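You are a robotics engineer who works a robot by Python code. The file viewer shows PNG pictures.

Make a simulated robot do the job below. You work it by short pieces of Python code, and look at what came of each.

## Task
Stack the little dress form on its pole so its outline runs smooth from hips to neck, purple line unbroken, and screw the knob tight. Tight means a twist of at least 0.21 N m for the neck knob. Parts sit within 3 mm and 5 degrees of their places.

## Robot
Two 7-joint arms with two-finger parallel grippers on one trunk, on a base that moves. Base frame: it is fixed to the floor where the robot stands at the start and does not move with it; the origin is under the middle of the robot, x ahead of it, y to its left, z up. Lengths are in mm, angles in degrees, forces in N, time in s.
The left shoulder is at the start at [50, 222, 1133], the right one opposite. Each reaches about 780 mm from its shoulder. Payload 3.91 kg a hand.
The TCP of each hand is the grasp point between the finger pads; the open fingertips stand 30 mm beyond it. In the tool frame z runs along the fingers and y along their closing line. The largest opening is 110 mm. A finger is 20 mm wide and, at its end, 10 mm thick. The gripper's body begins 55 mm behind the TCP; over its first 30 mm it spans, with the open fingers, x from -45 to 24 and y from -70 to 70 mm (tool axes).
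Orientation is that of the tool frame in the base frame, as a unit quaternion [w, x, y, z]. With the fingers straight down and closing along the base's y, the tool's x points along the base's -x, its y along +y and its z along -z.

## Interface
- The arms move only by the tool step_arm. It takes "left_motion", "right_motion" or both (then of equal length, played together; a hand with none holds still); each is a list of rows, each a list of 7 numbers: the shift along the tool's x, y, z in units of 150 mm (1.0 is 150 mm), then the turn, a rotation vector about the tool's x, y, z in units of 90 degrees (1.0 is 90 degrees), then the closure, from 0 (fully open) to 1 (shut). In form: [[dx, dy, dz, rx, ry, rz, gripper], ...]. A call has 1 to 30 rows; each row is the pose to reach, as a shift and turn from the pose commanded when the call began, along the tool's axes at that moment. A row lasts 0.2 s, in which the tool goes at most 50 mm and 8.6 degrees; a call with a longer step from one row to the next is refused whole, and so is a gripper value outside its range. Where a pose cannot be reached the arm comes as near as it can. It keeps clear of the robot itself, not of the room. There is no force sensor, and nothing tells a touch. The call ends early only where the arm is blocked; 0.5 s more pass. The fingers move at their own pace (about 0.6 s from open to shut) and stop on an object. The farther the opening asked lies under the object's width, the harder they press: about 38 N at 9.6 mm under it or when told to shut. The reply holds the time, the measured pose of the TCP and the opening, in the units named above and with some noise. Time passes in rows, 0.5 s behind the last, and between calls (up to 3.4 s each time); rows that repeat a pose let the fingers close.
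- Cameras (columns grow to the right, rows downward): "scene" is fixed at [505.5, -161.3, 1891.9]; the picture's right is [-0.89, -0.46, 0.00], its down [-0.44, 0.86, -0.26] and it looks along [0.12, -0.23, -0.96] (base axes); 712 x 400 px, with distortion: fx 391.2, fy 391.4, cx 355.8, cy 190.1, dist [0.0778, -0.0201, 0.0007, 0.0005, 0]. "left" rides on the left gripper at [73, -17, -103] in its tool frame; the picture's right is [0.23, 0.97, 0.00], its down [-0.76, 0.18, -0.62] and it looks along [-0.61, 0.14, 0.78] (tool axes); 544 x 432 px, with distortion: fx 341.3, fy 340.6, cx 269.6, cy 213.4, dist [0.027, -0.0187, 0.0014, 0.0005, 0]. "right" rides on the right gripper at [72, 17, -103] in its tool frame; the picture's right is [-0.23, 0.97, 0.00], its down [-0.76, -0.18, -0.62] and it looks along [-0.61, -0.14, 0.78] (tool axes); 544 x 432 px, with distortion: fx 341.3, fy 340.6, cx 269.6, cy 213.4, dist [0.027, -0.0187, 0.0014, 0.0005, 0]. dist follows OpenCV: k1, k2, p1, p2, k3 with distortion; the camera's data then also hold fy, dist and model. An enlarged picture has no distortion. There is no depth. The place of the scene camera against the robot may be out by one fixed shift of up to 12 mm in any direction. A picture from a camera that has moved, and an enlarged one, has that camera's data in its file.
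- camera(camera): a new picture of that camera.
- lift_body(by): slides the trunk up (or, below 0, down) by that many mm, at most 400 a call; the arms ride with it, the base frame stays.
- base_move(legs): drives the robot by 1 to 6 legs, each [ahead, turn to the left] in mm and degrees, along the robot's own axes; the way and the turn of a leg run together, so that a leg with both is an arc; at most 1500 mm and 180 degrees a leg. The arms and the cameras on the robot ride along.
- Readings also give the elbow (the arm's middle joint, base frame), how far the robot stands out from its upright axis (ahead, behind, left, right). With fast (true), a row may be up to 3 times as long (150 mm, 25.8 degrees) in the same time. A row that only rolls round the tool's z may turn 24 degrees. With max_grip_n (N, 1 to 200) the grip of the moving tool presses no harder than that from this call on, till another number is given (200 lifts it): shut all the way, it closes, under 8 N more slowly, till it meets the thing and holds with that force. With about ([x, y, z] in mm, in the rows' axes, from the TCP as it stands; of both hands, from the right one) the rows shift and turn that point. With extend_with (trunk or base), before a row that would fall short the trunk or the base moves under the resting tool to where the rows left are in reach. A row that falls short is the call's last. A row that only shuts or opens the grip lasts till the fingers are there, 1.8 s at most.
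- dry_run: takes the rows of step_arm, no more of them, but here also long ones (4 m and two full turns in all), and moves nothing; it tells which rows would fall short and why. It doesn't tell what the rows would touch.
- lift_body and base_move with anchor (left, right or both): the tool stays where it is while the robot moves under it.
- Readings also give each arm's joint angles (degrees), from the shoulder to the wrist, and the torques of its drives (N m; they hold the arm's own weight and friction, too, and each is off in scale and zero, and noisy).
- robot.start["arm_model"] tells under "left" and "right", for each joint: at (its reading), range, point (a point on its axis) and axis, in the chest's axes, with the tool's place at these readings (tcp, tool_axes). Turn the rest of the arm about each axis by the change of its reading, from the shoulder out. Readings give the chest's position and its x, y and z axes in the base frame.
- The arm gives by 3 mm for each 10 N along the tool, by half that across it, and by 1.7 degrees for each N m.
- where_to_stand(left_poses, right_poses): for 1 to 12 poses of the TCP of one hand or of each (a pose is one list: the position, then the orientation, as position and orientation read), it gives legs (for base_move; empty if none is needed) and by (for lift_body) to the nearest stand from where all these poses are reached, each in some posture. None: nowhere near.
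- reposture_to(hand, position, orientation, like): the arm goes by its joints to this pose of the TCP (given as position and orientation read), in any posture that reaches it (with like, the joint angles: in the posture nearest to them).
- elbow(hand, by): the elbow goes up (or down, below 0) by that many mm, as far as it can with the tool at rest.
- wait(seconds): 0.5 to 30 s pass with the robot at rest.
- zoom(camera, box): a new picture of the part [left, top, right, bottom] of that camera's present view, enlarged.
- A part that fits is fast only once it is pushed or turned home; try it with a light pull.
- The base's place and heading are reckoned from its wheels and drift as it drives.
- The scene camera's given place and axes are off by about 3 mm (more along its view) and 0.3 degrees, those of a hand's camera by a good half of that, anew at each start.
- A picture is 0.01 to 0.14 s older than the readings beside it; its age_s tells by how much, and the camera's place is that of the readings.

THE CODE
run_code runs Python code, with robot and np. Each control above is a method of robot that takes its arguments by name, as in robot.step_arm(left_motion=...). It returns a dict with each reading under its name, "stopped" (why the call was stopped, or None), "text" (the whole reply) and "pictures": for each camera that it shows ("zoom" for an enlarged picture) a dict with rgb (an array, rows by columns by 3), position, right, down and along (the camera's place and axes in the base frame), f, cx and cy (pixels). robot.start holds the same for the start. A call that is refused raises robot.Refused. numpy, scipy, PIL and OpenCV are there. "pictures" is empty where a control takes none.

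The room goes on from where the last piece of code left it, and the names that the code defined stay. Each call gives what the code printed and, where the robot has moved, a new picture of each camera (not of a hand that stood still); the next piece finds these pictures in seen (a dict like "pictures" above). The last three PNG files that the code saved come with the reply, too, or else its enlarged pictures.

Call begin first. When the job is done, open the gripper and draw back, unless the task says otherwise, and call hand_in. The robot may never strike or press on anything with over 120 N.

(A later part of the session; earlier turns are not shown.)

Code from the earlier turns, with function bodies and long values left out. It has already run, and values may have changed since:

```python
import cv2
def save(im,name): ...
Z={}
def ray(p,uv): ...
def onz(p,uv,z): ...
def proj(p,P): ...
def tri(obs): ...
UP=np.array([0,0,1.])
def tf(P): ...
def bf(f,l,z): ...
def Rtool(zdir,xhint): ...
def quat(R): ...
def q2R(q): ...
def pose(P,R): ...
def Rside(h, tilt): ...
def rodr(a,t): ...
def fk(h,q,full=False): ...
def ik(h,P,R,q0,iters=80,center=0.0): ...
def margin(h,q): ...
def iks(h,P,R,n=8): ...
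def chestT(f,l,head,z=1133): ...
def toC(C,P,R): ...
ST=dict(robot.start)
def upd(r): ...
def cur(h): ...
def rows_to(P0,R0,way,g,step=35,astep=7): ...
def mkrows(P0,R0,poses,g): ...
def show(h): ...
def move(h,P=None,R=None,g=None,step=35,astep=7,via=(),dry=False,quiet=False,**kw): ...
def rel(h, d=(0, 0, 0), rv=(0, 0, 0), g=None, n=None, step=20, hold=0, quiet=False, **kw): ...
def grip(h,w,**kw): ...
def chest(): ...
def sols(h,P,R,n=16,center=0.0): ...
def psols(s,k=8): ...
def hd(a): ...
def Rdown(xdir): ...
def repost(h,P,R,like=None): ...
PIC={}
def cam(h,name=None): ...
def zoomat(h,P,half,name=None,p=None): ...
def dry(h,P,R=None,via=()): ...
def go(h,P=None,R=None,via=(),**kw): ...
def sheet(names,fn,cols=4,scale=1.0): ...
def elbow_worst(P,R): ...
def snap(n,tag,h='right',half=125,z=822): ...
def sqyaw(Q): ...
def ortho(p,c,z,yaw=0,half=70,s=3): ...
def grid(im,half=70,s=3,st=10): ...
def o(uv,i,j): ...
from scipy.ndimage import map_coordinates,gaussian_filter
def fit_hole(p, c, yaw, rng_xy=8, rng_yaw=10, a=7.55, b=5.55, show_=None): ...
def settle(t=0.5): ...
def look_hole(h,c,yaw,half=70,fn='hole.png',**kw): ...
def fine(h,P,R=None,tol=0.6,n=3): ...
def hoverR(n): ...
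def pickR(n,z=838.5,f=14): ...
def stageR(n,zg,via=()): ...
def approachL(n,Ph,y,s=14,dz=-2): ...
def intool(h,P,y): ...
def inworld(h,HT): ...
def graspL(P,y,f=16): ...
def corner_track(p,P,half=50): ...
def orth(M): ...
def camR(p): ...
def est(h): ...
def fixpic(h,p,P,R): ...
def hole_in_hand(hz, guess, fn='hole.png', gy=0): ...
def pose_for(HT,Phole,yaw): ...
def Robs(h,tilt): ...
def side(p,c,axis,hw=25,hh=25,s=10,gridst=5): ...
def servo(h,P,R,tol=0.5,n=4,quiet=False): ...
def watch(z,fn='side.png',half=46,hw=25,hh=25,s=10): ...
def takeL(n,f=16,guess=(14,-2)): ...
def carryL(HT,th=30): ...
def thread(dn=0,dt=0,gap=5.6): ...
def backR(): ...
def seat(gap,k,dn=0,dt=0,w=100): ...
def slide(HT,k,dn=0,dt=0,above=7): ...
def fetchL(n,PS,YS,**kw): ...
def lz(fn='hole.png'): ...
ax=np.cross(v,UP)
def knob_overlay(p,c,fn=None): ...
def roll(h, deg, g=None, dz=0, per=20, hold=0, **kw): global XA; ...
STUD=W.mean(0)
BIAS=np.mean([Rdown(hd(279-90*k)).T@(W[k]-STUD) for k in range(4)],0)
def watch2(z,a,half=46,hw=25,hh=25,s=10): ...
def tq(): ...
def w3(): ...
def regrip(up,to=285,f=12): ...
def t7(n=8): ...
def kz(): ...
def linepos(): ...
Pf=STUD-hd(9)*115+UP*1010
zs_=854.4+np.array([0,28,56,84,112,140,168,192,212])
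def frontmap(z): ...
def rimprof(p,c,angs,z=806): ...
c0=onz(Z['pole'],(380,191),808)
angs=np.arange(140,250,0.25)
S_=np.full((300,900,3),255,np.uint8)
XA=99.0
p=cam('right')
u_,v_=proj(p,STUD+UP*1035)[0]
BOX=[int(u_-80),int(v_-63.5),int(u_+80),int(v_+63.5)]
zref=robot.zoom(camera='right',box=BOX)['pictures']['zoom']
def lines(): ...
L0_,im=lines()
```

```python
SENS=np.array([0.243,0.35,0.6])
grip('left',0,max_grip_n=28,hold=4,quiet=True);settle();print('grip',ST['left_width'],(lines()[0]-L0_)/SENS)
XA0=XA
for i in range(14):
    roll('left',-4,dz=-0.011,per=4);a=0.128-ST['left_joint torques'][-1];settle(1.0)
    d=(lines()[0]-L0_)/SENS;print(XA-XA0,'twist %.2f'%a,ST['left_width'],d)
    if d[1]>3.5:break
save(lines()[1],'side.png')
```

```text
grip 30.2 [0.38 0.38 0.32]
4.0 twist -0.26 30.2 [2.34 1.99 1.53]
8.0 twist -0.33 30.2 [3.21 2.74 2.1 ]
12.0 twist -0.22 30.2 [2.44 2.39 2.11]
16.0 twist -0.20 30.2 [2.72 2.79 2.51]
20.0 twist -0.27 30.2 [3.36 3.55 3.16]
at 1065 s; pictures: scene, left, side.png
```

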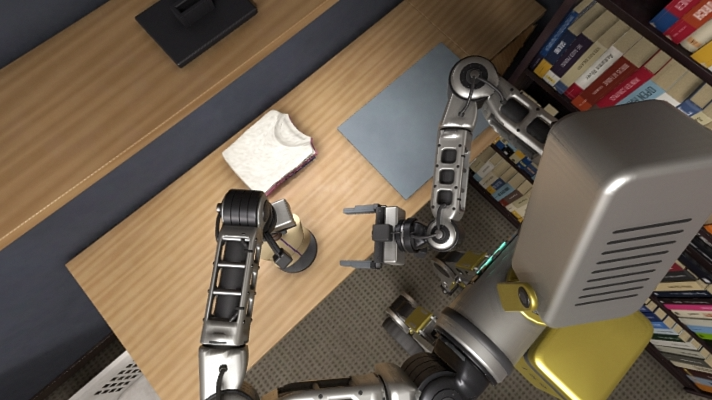

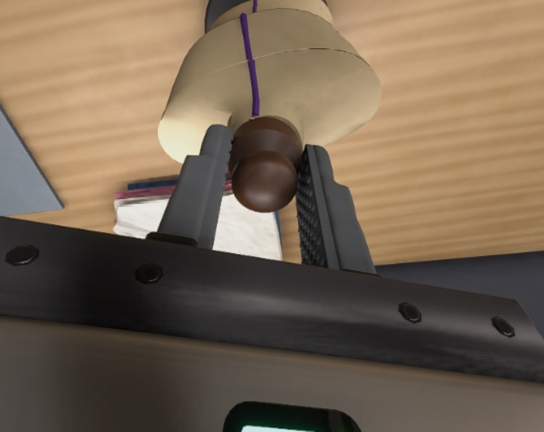

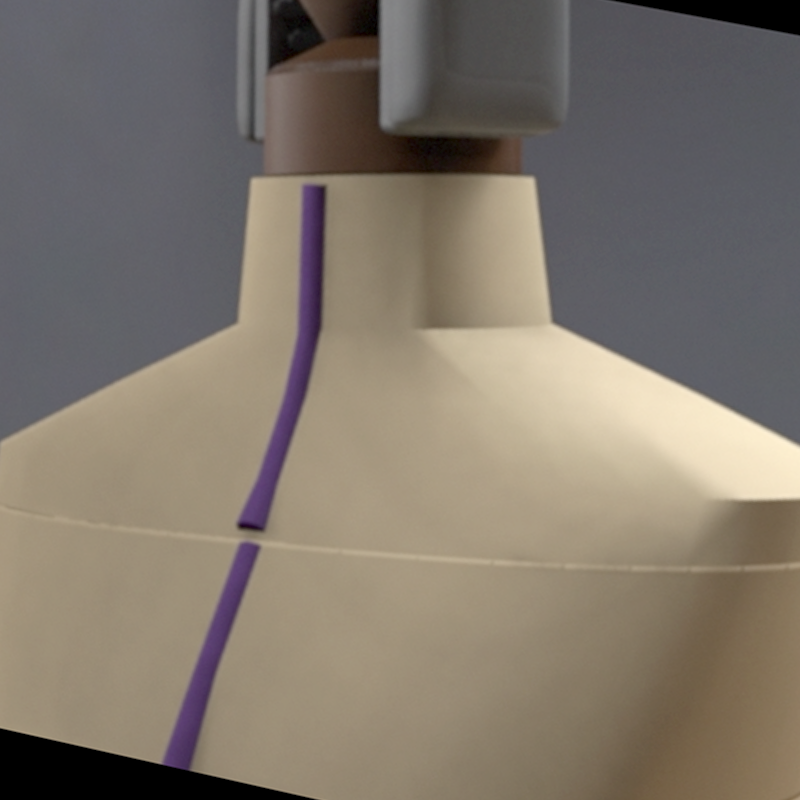

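```python
for i in range(8):
    roll('left',-4,dz=-0.011,per=4);a=0.128-ST['left_joint torques'][-1];settle(1.0)
    d=(lines()[0]-L0_)/SENS;print(XA-XA0,'twist %.2f'%a,ST['left_width'],d)
    if d[1]>5.2:break
back=XA-XA0
grip('left',0,max_grip_n=32,quiet=True)
roll('left',back+14,dz=0.1,per=18);a=0.128-ST['left_joint torques'][-1]
settle();b=0.128-ST['left_joint torques'][-1]
d,im=lines();print('retight',XA-XA0,'twist %.2f %.2f'%(a,b),ST['left_width'],(d-L0_)/SENS);save(im,'side.png')
```

```text
24.0 twist -0.20 30.5 [3.98 4.03 3.56]
28.0 twist -0.23 30.5 [4.37 4.48 4.04]
32.0 twist -0.19 30.5 [6.34 6.02 5.15]
retight -14.0 twist 0.32 0.08 29.7 [3.82 3.98 3.7 ]
at 1072 s; pictures: scene, left, side.png
```

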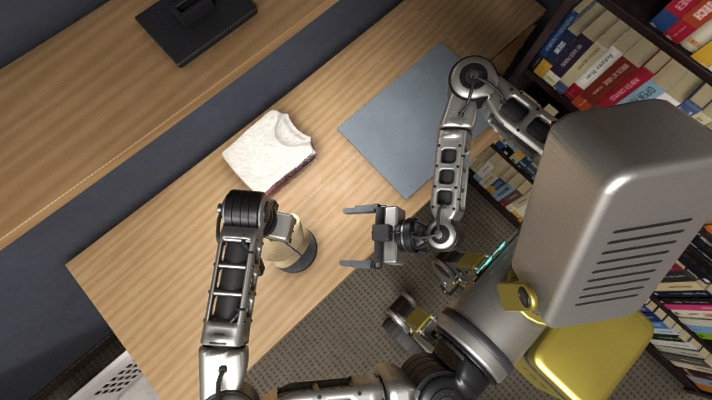

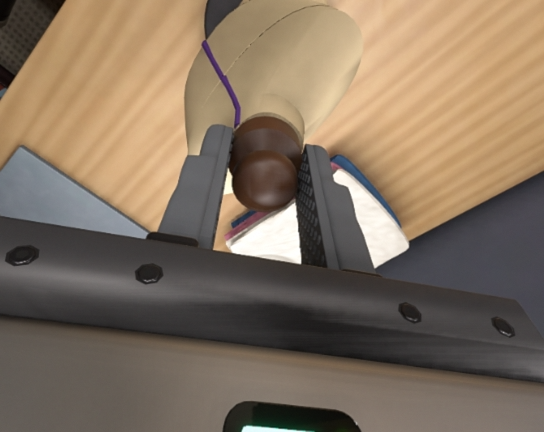

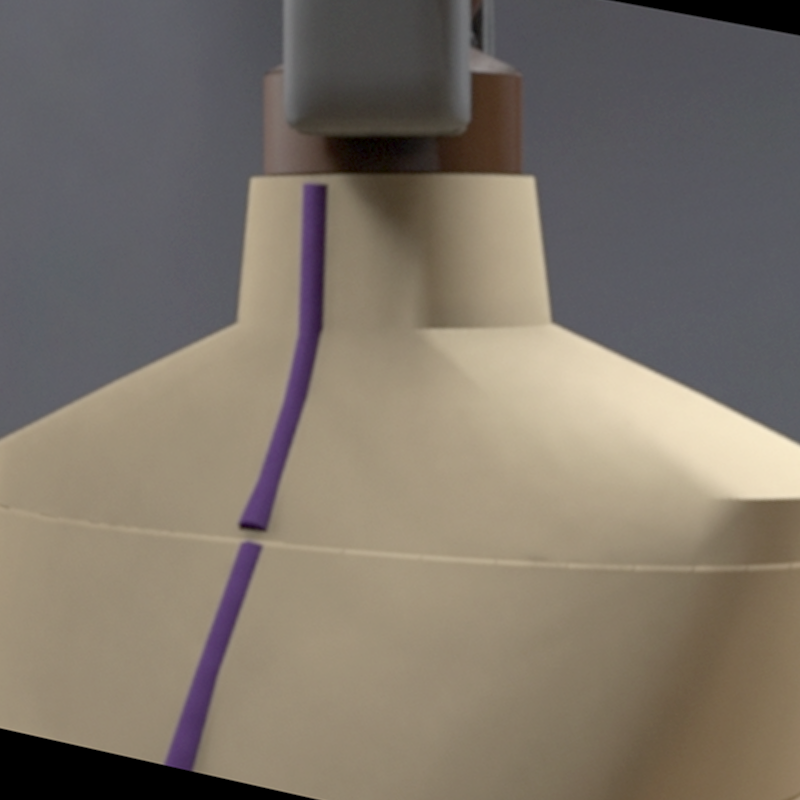

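```python
for i in range(2):
    roll('left',9,dz=0.02,per=9);a=0.128-ST['left_joint torques'][-1]
    d,im=lines();print(XA-XA0,'twist %.2f'%a,ST['left_width'],(d-L0_)/SENS)
grip('left',62,hold=3,quiet=True);print('zero',t7(6))
rel('left',UP*55,step=12,quiet=True);settle()
d,im=lines();print('released',(d-L0_)/SENS);save(im,'side.png')
```

```text
-23.0 twist 0.35 29.7 [3.28 3.57 3.31]
-32.0 twist 0.33 29.7 [2.59 3.04 2.85]
zero (0.137, 0.026)
released [2.46 2.7  2.61]
at 1079 s; pictures: scene, left, side.png
```

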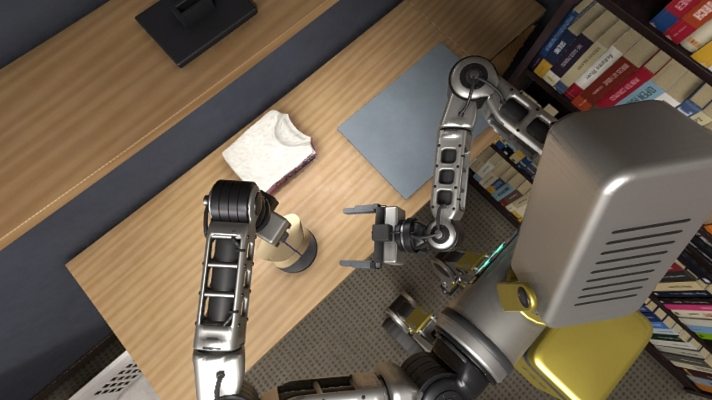

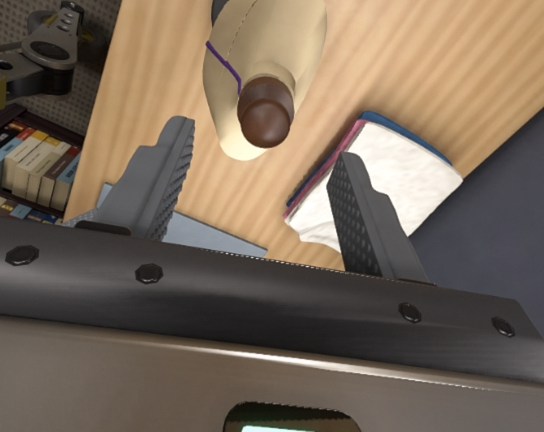

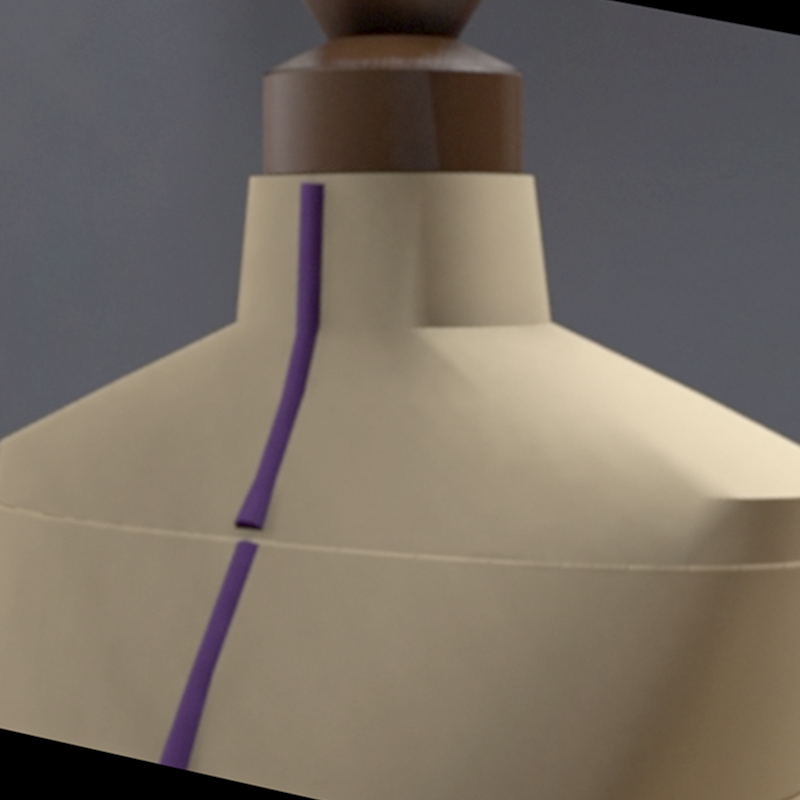

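```python
go('right',bf(740,-300,1030),Robs(hd(80),45),quiet=True,g=0)
roll('left',XA-189)
go('left',Pf+UP*85+hd(9)*15,Robs(hd(9),15),via=[(Pf+UP*150+hd(9)*15,Rdown(hd(189)))],step=25,g=0,max_grip_n=200,quiet=True)
settle(1.0);P0,R0,p=est('left')
z=fixpic('left',zoomat('left',STUD+UP*985-hd(9)*30,135,None,p),P0,R0);C0=STUD+R0@BIAS*[1,1,0]
im,zz,u,r_=frontmap(z);f=im.astype(float);w=np.clip(f[...,2]-f[...,1]-8,0,None)*(np.abs(u)<10)
for k,n in enumerate('EADFCBG'):
    o_=[]
    for a,b in [(3,10),(18,25)] if n!='G' else [(3,10),(30,38)]:
        m=(zz>zs_[k]+a)&(zz<zs_[k]+b);s=w[m].sum(0);o_.append((round(float((s*u).sum()/max(s.sum(),1e-9)),2),round(float(r_[m].mean()),1)))
    print(n,o_)
save(im,'side.png')
go('left',bf(660,260,1170),Rdown(hd(189)),via=[(Pf+UP*160+hd(9)*15,Rdown(hd(189)))],quiet=True)
settle(3.0)
z=robot.zoom(camera='scene',box=[255,220,325,280])['pictures']['zoom']
r_=rimprof(z,c0,angs);d=r_-np.polyval(np.polyfit(angs-195,r_,5),angs-195);a=np.sum(d*np.exp(-1j*40*np.radians(angs))*np.hanning(len(d)));print('stand facet phase',abs(a),-np.degrees(np.angle(a))/40)
z=robot.zoom(camera='scene',box=[240,200,340,285])['pictures']['zoom'];save(z['rgb'],'s2.png');show('left');show('right')
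```

```text
E [(-0.22, 37.9), (-0.2, 36.4)]
A [(0.36, 35.0), (0.4, 33.3)]
D [(0.52, 31.5), (0.51, 29.0)]
F [(-0.38, 29.4), (-0.48, 32.6)]
C [(-0.08, 36.9), (-0.4, 43.6)]
B [(-0.36, 42.8), (-0.19, 34.2)]
G [(-0.63, 27.3), (-0.59, 18.2)]
stand facet phase 7.845581314248433 -0.5626014489991645
left tf [ 659.7  261.2 1171.2] z_t [ 0.    0.01 -1.  ] y_t [-0.15  0.99  0.01] w 109.9 elbow [ 394.  312. 1255.] q [123.2, 80.1, -100.5, 98.4, 98.8, -110.9, 24.6]
right tf [ 740.8 -299.  1029.9] z_t [ 0.12  0.7  -0.7 ] y_t [-0.98  0.17  0.01] w 109.5 elbow [ 537. -653. 1113.] q [49.3, 56.8, -51.7, 116.7, 92.8, -60.8, -28.8]
at 1092 s; pictures: scene, right, left, side.png, s2.png
```

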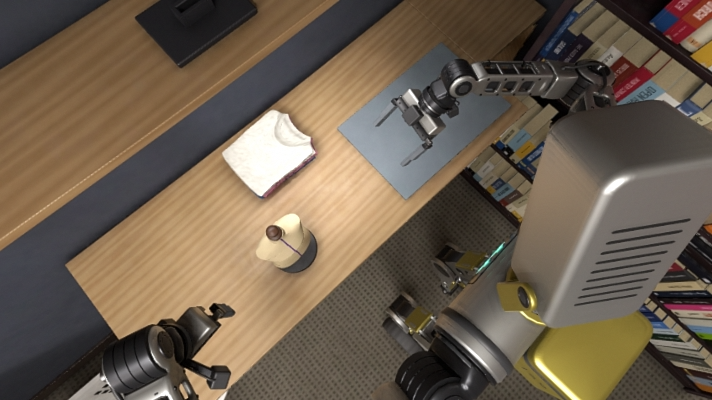

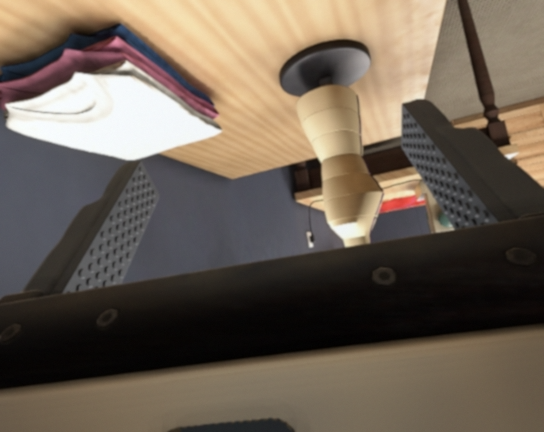

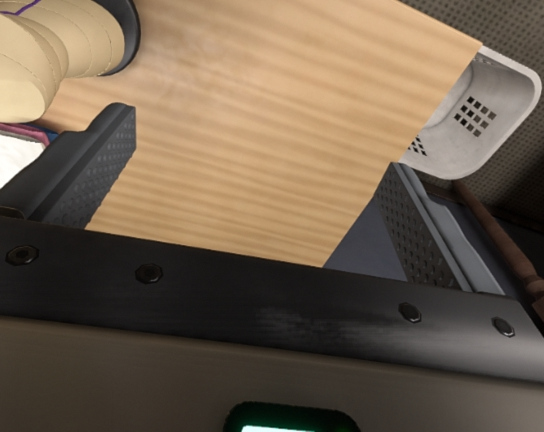

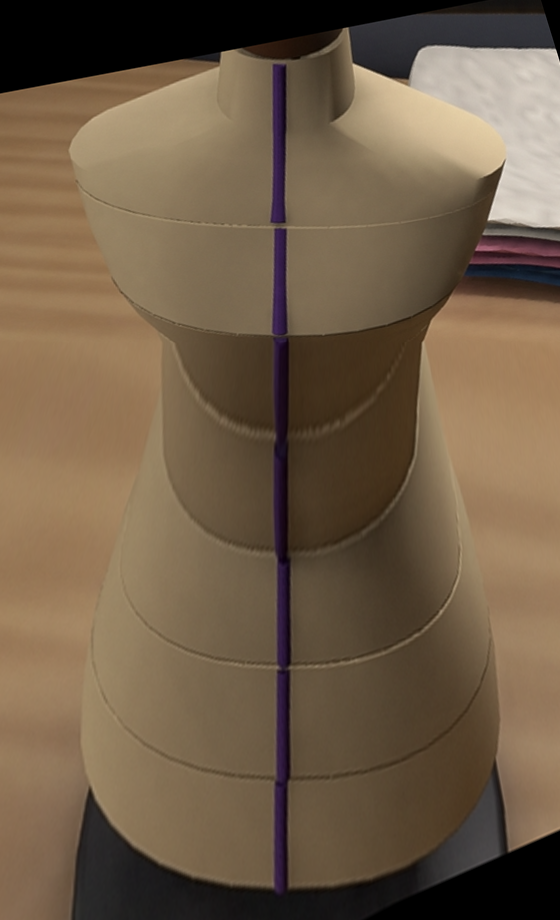

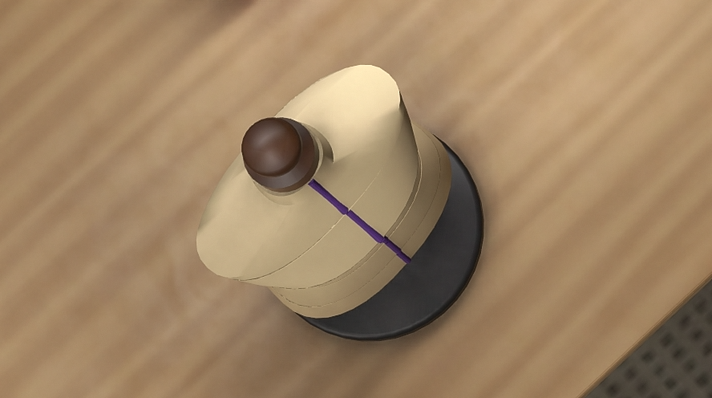

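Request:
hand_in()

```text
Handed in.
```

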